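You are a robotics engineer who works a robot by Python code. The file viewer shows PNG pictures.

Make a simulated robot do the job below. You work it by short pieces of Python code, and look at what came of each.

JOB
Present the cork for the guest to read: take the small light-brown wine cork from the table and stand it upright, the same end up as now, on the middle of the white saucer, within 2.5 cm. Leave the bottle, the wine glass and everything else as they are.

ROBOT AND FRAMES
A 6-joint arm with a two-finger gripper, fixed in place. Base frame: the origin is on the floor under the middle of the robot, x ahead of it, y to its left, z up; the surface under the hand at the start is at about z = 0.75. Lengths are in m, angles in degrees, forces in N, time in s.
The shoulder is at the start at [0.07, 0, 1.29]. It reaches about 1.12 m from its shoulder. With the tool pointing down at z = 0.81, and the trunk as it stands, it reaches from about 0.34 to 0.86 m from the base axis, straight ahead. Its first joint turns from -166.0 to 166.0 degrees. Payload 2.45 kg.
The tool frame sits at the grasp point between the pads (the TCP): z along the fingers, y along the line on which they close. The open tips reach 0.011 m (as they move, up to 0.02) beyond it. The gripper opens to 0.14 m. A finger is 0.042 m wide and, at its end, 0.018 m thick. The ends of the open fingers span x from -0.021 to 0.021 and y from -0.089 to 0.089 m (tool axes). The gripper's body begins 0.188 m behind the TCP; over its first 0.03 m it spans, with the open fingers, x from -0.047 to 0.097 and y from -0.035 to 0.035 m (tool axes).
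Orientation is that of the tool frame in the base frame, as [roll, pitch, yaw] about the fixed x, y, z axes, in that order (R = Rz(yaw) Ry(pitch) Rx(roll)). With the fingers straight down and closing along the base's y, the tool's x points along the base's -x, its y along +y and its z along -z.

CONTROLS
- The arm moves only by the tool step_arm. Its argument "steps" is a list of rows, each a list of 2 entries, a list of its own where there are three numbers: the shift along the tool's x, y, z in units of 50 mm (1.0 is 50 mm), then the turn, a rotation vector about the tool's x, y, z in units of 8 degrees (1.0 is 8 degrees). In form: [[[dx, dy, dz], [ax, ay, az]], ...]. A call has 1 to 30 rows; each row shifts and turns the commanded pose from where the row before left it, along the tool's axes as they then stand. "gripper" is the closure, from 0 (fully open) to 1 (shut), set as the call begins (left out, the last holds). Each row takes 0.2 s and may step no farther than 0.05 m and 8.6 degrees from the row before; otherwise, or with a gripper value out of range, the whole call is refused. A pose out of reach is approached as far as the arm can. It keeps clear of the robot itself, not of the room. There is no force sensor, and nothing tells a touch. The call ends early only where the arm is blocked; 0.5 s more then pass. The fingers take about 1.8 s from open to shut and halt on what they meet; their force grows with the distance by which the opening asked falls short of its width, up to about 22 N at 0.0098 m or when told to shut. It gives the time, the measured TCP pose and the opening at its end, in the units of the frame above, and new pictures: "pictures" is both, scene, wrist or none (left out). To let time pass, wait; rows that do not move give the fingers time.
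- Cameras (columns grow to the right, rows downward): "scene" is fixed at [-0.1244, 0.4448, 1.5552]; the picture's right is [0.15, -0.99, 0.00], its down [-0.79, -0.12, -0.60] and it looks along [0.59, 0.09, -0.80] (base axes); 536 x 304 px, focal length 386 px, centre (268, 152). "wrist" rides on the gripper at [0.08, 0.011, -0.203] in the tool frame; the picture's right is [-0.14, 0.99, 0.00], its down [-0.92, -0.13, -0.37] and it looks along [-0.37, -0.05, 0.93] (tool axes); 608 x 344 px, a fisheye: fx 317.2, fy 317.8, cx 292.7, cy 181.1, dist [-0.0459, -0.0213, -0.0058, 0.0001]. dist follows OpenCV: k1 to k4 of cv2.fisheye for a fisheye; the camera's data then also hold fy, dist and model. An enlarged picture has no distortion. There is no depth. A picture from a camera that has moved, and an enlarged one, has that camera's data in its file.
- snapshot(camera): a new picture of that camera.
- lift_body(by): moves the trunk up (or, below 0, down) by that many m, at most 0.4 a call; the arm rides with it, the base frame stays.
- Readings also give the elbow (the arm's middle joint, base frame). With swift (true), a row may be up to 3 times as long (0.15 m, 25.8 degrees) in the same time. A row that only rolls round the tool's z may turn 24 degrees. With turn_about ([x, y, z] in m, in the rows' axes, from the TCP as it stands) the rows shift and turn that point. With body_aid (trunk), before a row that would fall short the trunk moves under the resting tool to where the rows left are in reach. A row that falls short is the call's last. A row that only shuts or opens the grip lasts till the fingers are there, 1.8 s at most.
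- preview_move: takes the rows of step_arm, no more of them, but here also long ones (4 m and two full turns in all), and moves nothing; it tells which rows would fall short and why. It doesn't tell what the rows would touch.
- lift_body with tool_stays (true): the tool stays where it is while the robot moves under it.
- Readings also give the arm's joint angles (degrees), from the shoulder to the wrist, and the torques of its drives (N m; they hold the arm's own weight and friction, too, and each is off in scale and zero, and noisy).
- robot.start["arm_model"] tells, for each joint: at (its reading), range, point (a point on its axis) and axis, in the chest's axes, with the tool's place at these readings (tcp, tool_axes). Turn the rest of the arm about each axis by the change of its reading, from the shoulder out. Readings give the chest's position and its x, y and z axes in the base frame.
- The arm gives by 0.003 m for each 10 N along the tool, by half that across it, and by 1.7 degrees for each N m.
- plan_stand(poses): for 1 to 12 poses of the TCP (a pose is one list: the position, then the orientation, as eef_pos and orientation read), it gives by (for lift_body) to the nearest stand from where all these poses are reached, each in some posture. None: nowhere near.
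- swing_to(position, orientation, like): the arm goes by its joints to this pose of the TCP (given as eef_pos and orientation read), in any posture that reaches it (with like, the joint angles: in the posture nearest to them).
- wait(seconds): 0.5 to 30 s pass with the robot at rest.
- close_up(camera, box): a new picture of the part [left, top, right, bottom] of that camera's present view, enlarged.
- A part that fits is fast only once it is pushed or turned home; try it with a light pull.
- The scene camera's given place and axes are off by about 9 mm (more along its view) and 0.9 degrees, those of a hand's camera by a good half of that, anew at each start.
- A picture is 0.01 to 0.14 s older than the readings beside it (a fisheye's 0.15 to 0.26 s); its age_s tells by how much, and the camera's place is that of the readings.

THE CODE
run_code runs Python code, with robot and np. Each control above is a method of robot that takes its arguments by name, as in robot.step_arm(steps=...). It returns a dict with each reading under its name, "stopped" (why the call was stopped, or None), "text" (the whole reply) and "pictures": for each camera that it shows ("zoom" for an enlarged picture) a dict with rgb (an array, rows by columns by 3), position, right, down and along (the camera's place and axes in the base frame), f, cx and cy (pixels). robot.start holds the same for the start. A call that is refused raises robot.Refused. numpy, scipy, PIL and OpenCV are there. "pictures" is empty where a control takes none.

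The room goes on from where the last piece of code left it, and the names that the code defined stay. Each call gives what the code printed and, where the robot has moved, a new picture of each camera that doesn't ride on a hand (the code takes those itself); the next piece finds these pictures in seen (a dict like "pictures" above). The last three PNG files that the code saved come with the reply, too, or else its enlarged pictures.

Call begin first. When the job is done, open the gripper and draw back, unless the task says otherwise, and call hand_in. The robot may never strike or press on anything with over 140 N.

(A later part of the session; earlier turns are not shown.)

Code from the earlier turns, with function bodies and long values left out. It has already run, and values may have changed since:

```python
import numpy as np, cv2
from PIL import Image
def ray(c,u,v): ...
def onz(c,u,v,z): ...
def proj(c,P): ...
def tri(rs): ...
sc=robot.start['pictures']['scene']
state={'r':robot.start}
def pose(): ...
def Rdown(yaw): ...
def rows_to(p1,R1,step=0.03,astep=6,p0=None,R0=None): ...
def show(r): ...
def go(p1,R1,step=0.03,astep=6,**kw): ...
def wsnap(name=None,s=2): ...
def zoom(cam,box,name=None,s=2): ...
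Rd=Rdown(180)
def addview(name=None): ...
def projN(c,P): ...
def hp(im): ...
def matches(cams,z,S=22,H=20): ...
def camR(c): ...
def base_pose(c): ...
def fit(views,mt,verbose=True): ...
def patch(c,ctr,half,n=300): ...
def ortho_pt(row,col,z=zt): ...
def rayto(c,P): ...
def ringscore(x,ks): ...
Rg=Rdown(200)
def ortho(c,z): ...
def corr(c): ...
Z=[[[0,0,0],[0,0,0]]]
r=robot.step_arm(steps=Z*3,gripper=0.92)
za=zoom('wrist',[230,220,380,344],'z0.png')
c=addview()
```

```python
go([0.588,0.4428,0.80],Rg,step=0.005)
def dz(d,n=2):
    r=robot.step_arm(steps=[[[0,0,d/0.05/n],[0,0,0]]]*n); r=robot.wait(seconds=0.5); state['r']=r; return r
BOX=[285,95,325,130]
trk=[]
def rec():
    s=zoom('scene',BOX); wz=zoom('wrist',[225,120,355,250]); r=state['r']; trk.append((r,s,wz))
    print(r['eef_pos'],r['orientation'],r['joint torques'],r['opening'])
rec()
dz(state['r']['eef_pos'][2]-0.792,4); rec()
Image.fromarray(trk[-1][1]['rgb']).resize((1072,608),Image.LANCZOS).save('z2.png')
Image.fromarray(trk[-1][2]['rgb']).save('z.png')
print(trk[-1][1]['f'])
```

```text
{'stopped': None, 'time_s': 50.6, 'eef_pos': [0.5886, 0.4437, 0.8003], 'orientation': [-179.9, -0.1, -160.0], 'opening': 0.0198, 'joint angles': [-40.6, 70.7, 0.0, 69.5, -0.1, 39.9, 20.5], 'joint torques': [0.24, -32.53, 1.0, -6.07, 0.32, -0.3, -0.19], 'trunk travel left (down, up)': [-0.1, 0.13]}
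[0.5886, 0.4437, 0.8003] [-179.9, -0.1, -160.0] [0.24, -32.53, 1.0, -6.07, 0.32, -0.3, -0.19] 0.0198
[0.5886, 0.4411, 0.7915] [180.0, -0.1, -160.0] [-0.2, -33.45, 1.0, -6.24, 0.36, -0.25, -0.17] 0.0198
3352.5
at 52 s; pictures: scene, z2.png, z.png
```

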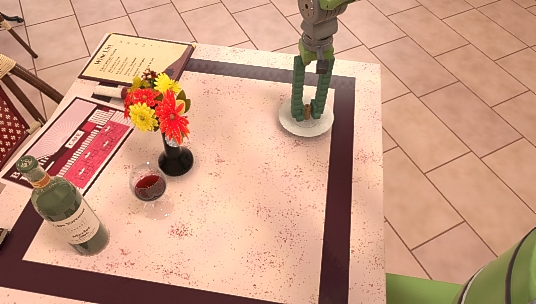

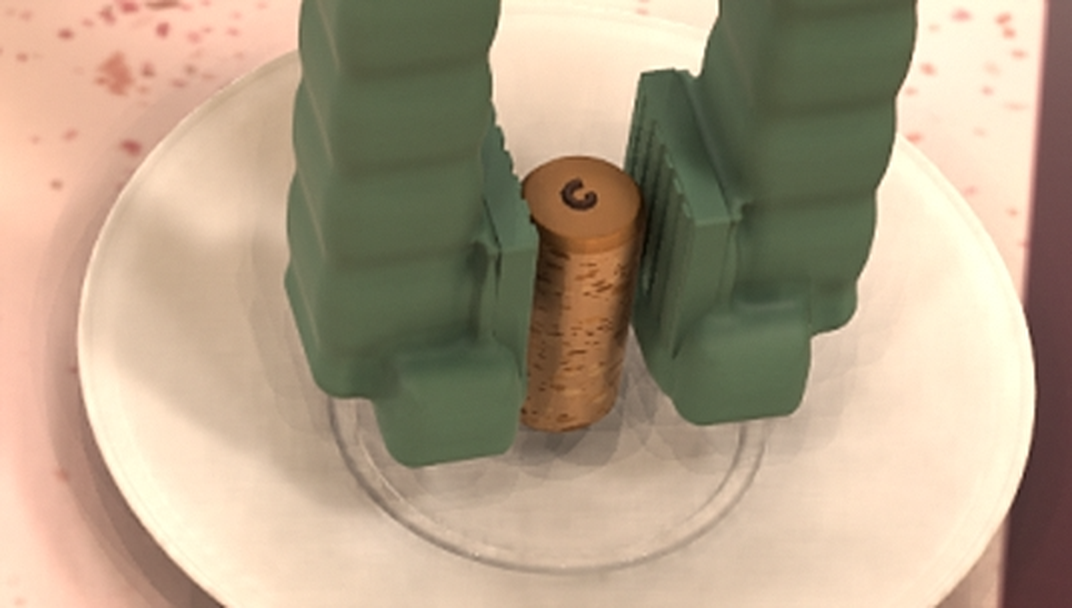

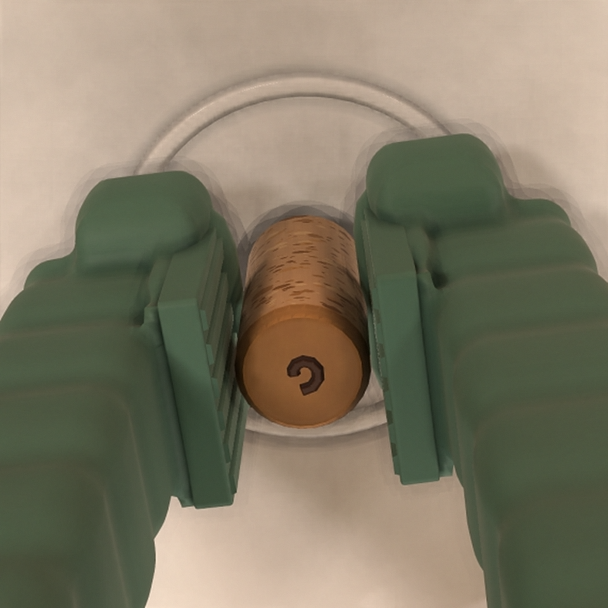

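```python
def track(a,b,box,S=25):
    x0,y0,x1,y1=box
    A=a[...,0].astype(np.float32);B=b[...,0].astype(np.float32)
    res=cv2.matchTemplate(B[y0-S:y1+S,x0-S:x1+S],A[y0:y1,x0:x1],cv2.TM_CCOEFF_NORMED)
    _,mx,_,(lb,la)=cv2.minMaxLoc(res)
    da=0.5*(res[la-1,lb]-res[la+1,lb])/(res[la-1,lb]-2*mx+res[la+1,lb]); db=0.5*(res[la,lb-1]-res[la,lb+1])/(res[la,lb-1]-2*mx+res[la,lb+1])
    return np.array([lb-S+db,la-S+da,mx])
ref=trk[1]
def rep():
    t=trk[-1]
    print('  cork',track(ref[1]['rgb'],t[1]['rgb'],(272,82,310,150)),'finger',track(ref[1]['rgb'],t[1]['rgb'],(315,30,380,120)),'in hand',track(ref[2]['rgb'],t[2]['rgb'],(275,345,335,405)))
for i in range(4):
    dz(0.0012); rec(); rep()
Image.fromarray(trk[-1][1]['rgb']).resize((1072,608),Image.LANCZOS).save('z2.png')
Image.fromarray(trk[-1][2]['rgb']).save('z.png')
```

```text
[0.5882, 0.4434, 0.7914] [180.0, -0.1, -160.0] [-0.22, -33.43, 0.97, -6.3, 0.35, -0.26, -0.17] 0.0198
  cork [-3.7531  2.1028  0.9872] finger [-3.7739  2.226   0.9934] in hand [-0.0005  0.0032  0.9993]
[0.5877, 0.4414, 0.7896] [-179.9, -0.1, -160.0] [-0.26, -33.21, 1.06, -6.11, 0.29, -0.25, -0.11] 0.0198
  cork [-0.9035  4.3461  0.9874] finger [-0.9103  4.4616  0.9913] in hand [0.0038 0.0026 0.9993]
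[0.5892, 0.4425, 0.7897] [180.0, -0.1, -160.0] [-0.45, -32.95, 0.98, -6.32, 0.35, -0.23, -0.18] 0.0198
  cork [-1.2765  6.6031  0.9809] finger [-1.3794  6.6726  0.9895] in hand [0.0064 0.002  0.9992]
[0.589, 0.4412, 0.7876] [180.0, -0.1, -160.0] [-0.29, -33.48, 1.04, -6.15, 0.35, -0.23, -0.16] 0.0198
  cork [-1.6012 11.0235  0.9815] finger [-1.687  11.3115  0.9904] in hand [0.0032 0.005  0.9993]
at 57 s; pictures: scene, z2.png, z.png
```

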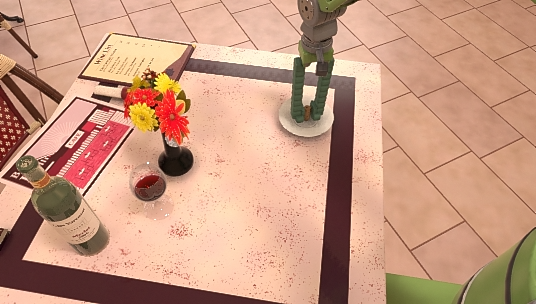

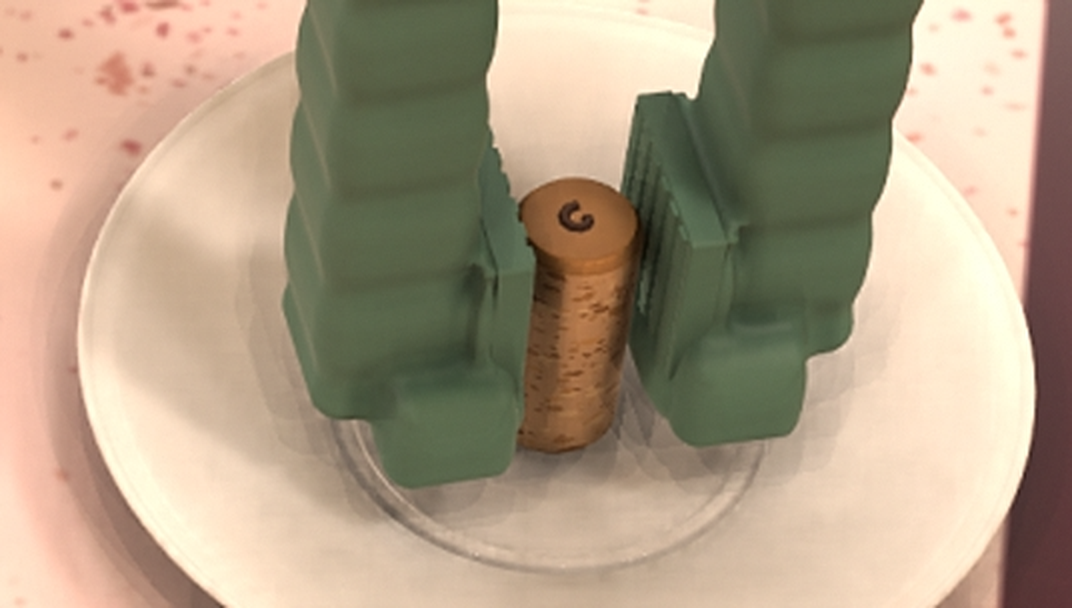

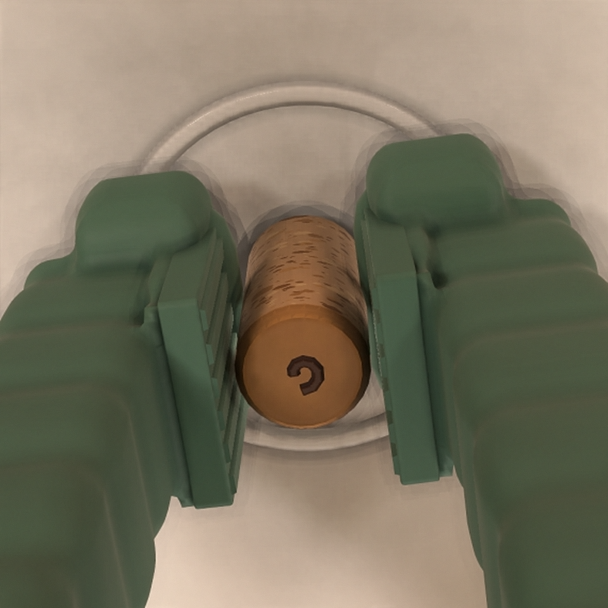

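```python
for i in range(2):
    dz(0.001); rec(); rep()
Image.fromarray(trk[-1][1]['rgb']).resize((1072,608),Image.LANCZOS).save('z2.png')
```

```text
[0.5882, 0.4427, 0.7869] [180.0, -0.1, -160.0] [-0.21, -33.21, 1.01, -6.38, 0.34, -0.25, -0.19] 0.0198
  cork [-1.9339 13.0949  0.9854] finger [-2.0596 13.3484  0.9922] in hand [ 0.0079 -0.0002  0.9992]
[0.5882, 0.4428, 0.7864] [-179.9, -0.1, -160.0] [-0.23, -32.01, 1.07, -6.03, 0.33, -0.24, -0.24] 0.0198
  cork [-2.3094 14.0432  0.9776] finger [-2.4804 14.2722  0.9849] in hand [0.0119 0.0005 0.9992]
at 59 s; pictures: scene, z2.png
```

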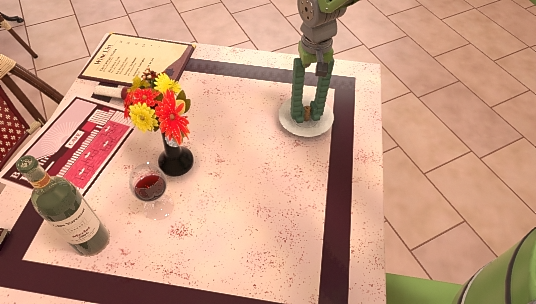

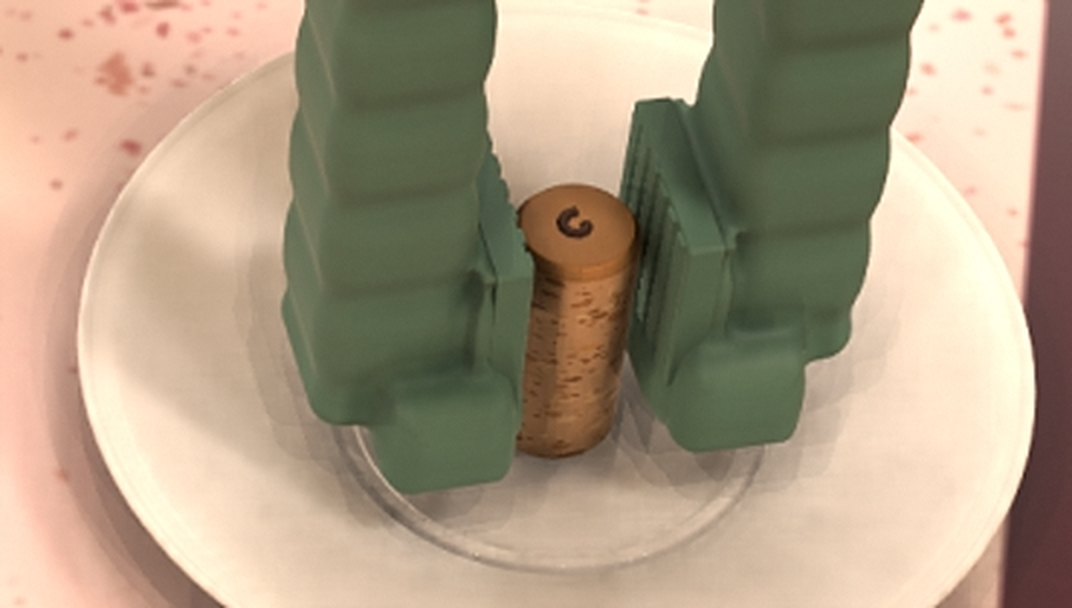

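```python
dz(0.0006); rec(); rep()
```

```text
[0.5882, 0.4428, 0.7864] [-179.9, -0.1, -160.0] [-0.08, -31.65, 0.99, -5.88, 0.34, -0.3, -0.19] 0.0198
  cork [-2.3631 14.1044  0.9767] finger [-2.6513 14.5323  0.9853] in hand [ 0.0094 -0.0054  0.9991]
at 60 s; pictures: scene, 127_zoom.png, 128_zoom.png
```

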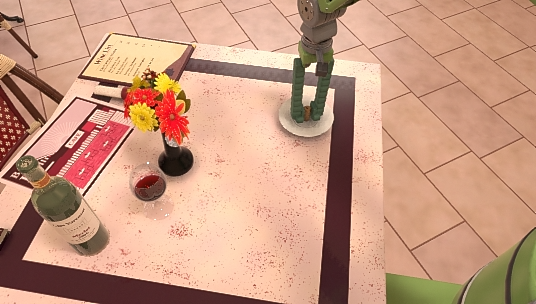

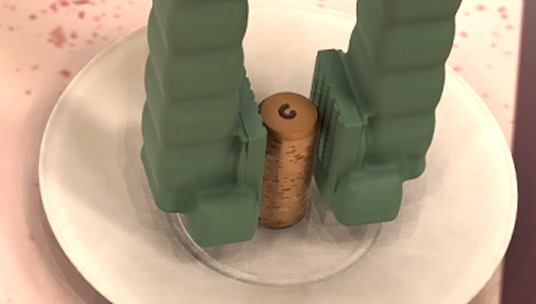

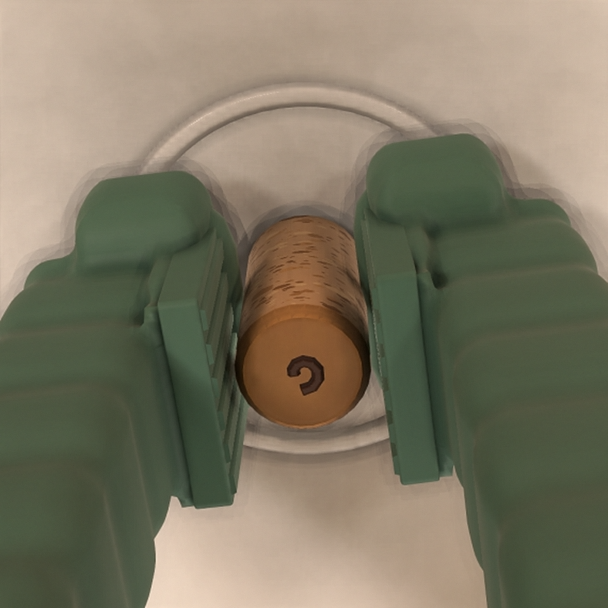

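```python
r=robot.step_arm(steps=Z*3,gripper=0.82); state['r']=r; rec(); rep()
r=robot.step_arm(steps=Z*3,gripper=0.65); state['r']=r; rec(); rep()
Image.fromarray(trk[-1][1]['rgb']).resize((1072,608),Image.LANCZOS).save('z2.png')
Image.fromarray(trk[-1][2]['rgb']).save('z.png')
```

```text
[0.5892, 0.4422, 0.7858] [-179.9, -0.1, -160.0] [-0.29, -33.72, 1.02, -6.08, 0.36, -0.31, -0.16] 0.0256
  cork [-3.1048 14.1953  0.9269] finger [ 6.4537 15.8395  0.9662] in hand [1.0863 3.0637 0.9906]
[0.5893, 0.4422, 0.7857] [-179.9, 0.0, -160.0] [-0.29, -33.11, 0.91, -6.15, 0.34, -0.25, -0.18] 0.0486
Traceback (most recent call last):
  File "code19", line 3, in <module>
    r=robot.step_arm(steps=Z*3,gripper=0.65); state['r']=r; rec(); rep()
                                                                   ~~~^^
  File "code16", line 12, in rep
    print('  cork',track(ref[1]['rgb'],t[1]['rgb'],(272,82,310,150)),'finger',track(ref[1]['rgb'],t[1]['rgb'],(315,30,380,120)),'in hand',track(ref[2]['rgb'],t[2]['rgb'],(275,345,335,405)))
                                                                              ~~~~~^^^^^^^^^^^^^^^^^^^^^^^^^^^^^^^^^^^^^^^^^^^^
  File "code16", line 7, in track
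    da=0.5*(res[la-1,lb]-res[la+1,lb])/(res[la-1,lb]-2*mx+res[la+1,lb]); db=0.5*(res[la,lb-1]-res[la,lb+1])/(res[la,lb-1]-2*mx+res[la,lb+1])
                                                                                              ~~~^^^^^^^^^
IndexError: index 51 is out of bounds for axis 1 with size 51
at 63 s; pictures: scene, 132_zoom.png, 134_zoom.png, 135_zoom.png
```

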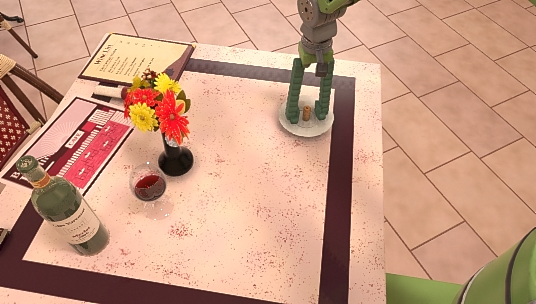

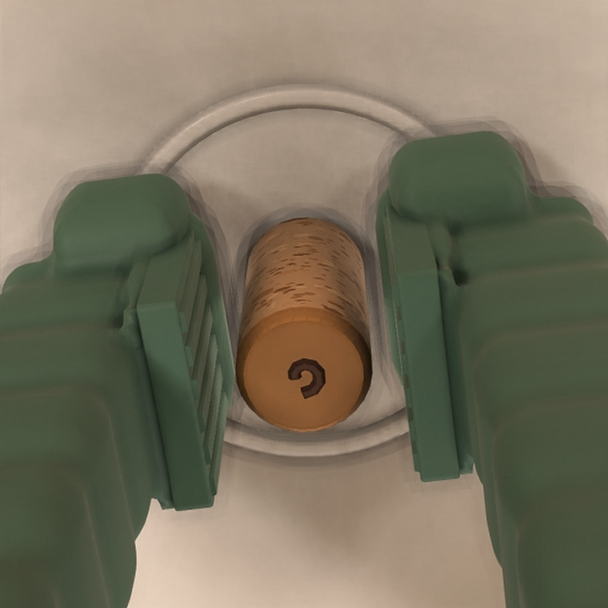

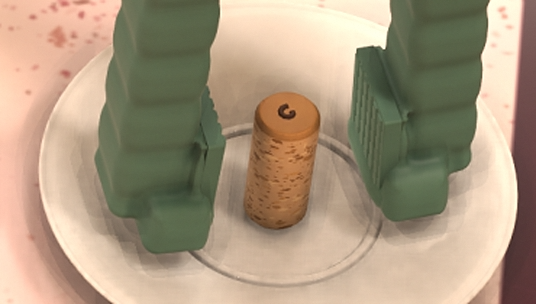

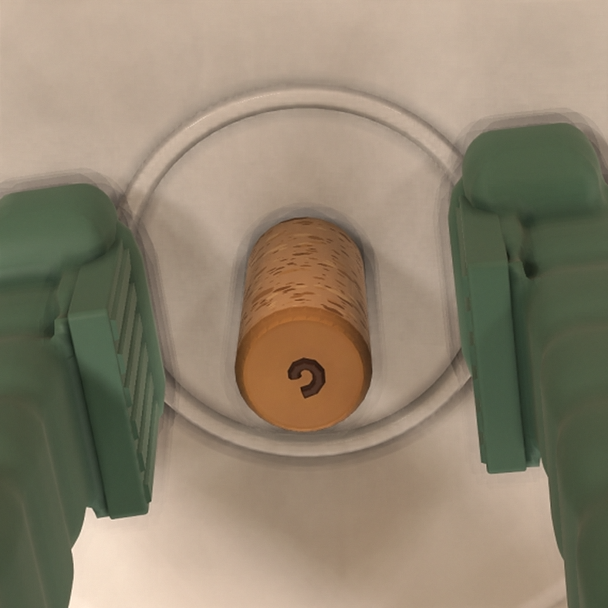

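```python
r=robot.step_arm(steps=[[[0,0,-0.16],[0,0,0]]]*6+[[[0,0,-0.4],[0,0,0]]]*4); state['r']=r; show(r)
r=robot.step_arm(steps=Z,gripper=0.0); state['r']=r
c=addview(); cc=corr(c)
Image.fromarray(patch(cc,[0.5885,0.443,0.756],0.09,600)).save('o.png')
go([0.40,0.33,1.05],Rd,step=0.03)
robot.wait(seconds=2)
zoom('scene',[262,85,352,145],'z2.png')
s=robot.snapshot(camera='scene')['pictures']['scene']
Image.fromarray(np.vstack([sc['rgb'],s['rgb']])).resize((1072,1216),Image.LANCZOS).save('s.png')
```

```text
{'stopped': None, 'time_s': 65.0, 'eef_pos': [0.5877, 0.4419, 0.9131], 'orientation': [180.0, 0.0, -160.0], 'opening': 0.0486, 'joint angles': [-40.6, 58.7, 0.0, 75.3, -0.1, 46.0, 20.5], 'joint torques': [-0.52, -31.5, 0.95, -6.82, 0.39, -0.2, -0.18], 'trunk travel left (down, up)': [-0.1, 0.13]}
{'stopped': None, 'time_s': 69.9, 'eef_pos': [0.4003, 0.3312, 1.0518], 'orientation': [-179.9, -0.1, 179.8], 'opening': 0.1399, 'joint angles': [-45.1, 24.0, 0.0, 118.9, 0.0, 37.1, 45.4], 'joint torques': [-0.01, -19.47, 1.04, -6.15, 0.36, -0.17, -0.2], 'trunk travel left (down, up)': [-0.1, 0.13]}
at 72 s; pictures: scene, o.png, z2.png, s.png
```

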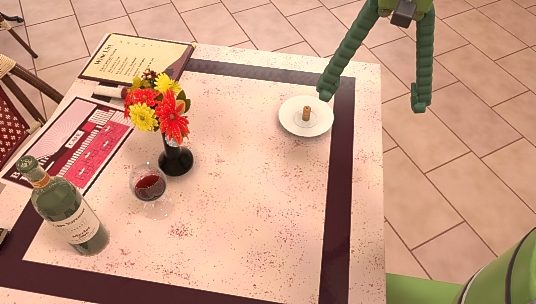

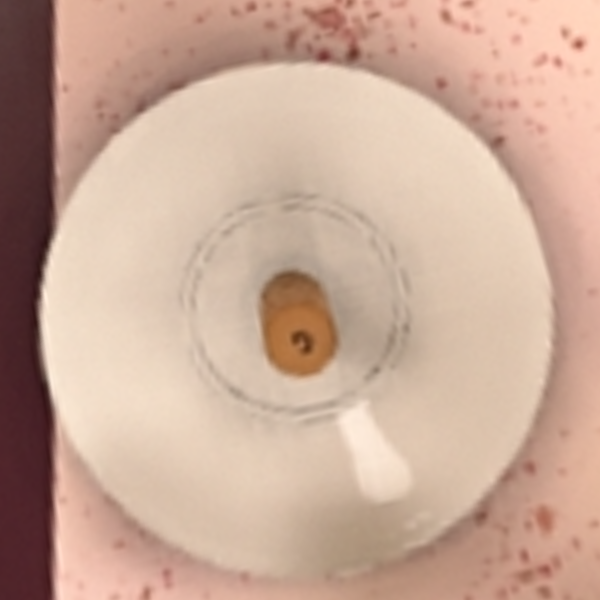

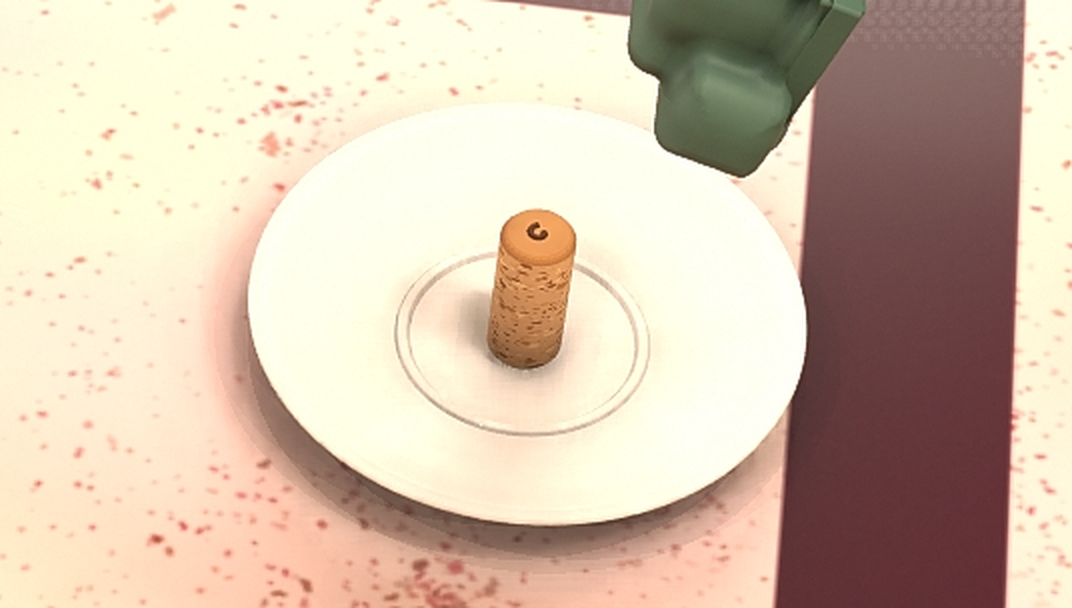

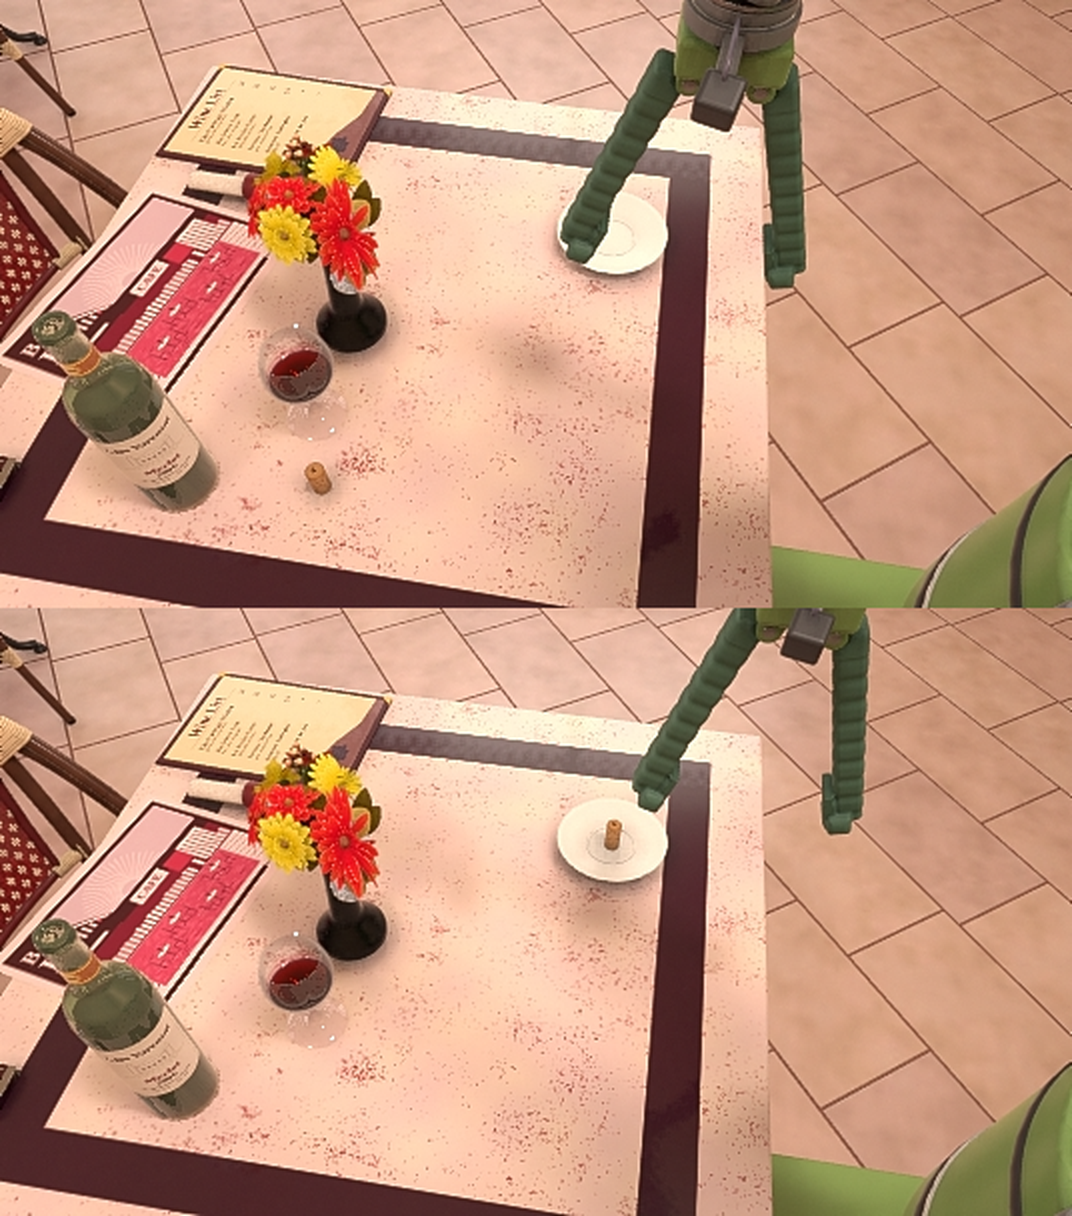

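Request:
hand_in()

```text
Handed in.
```

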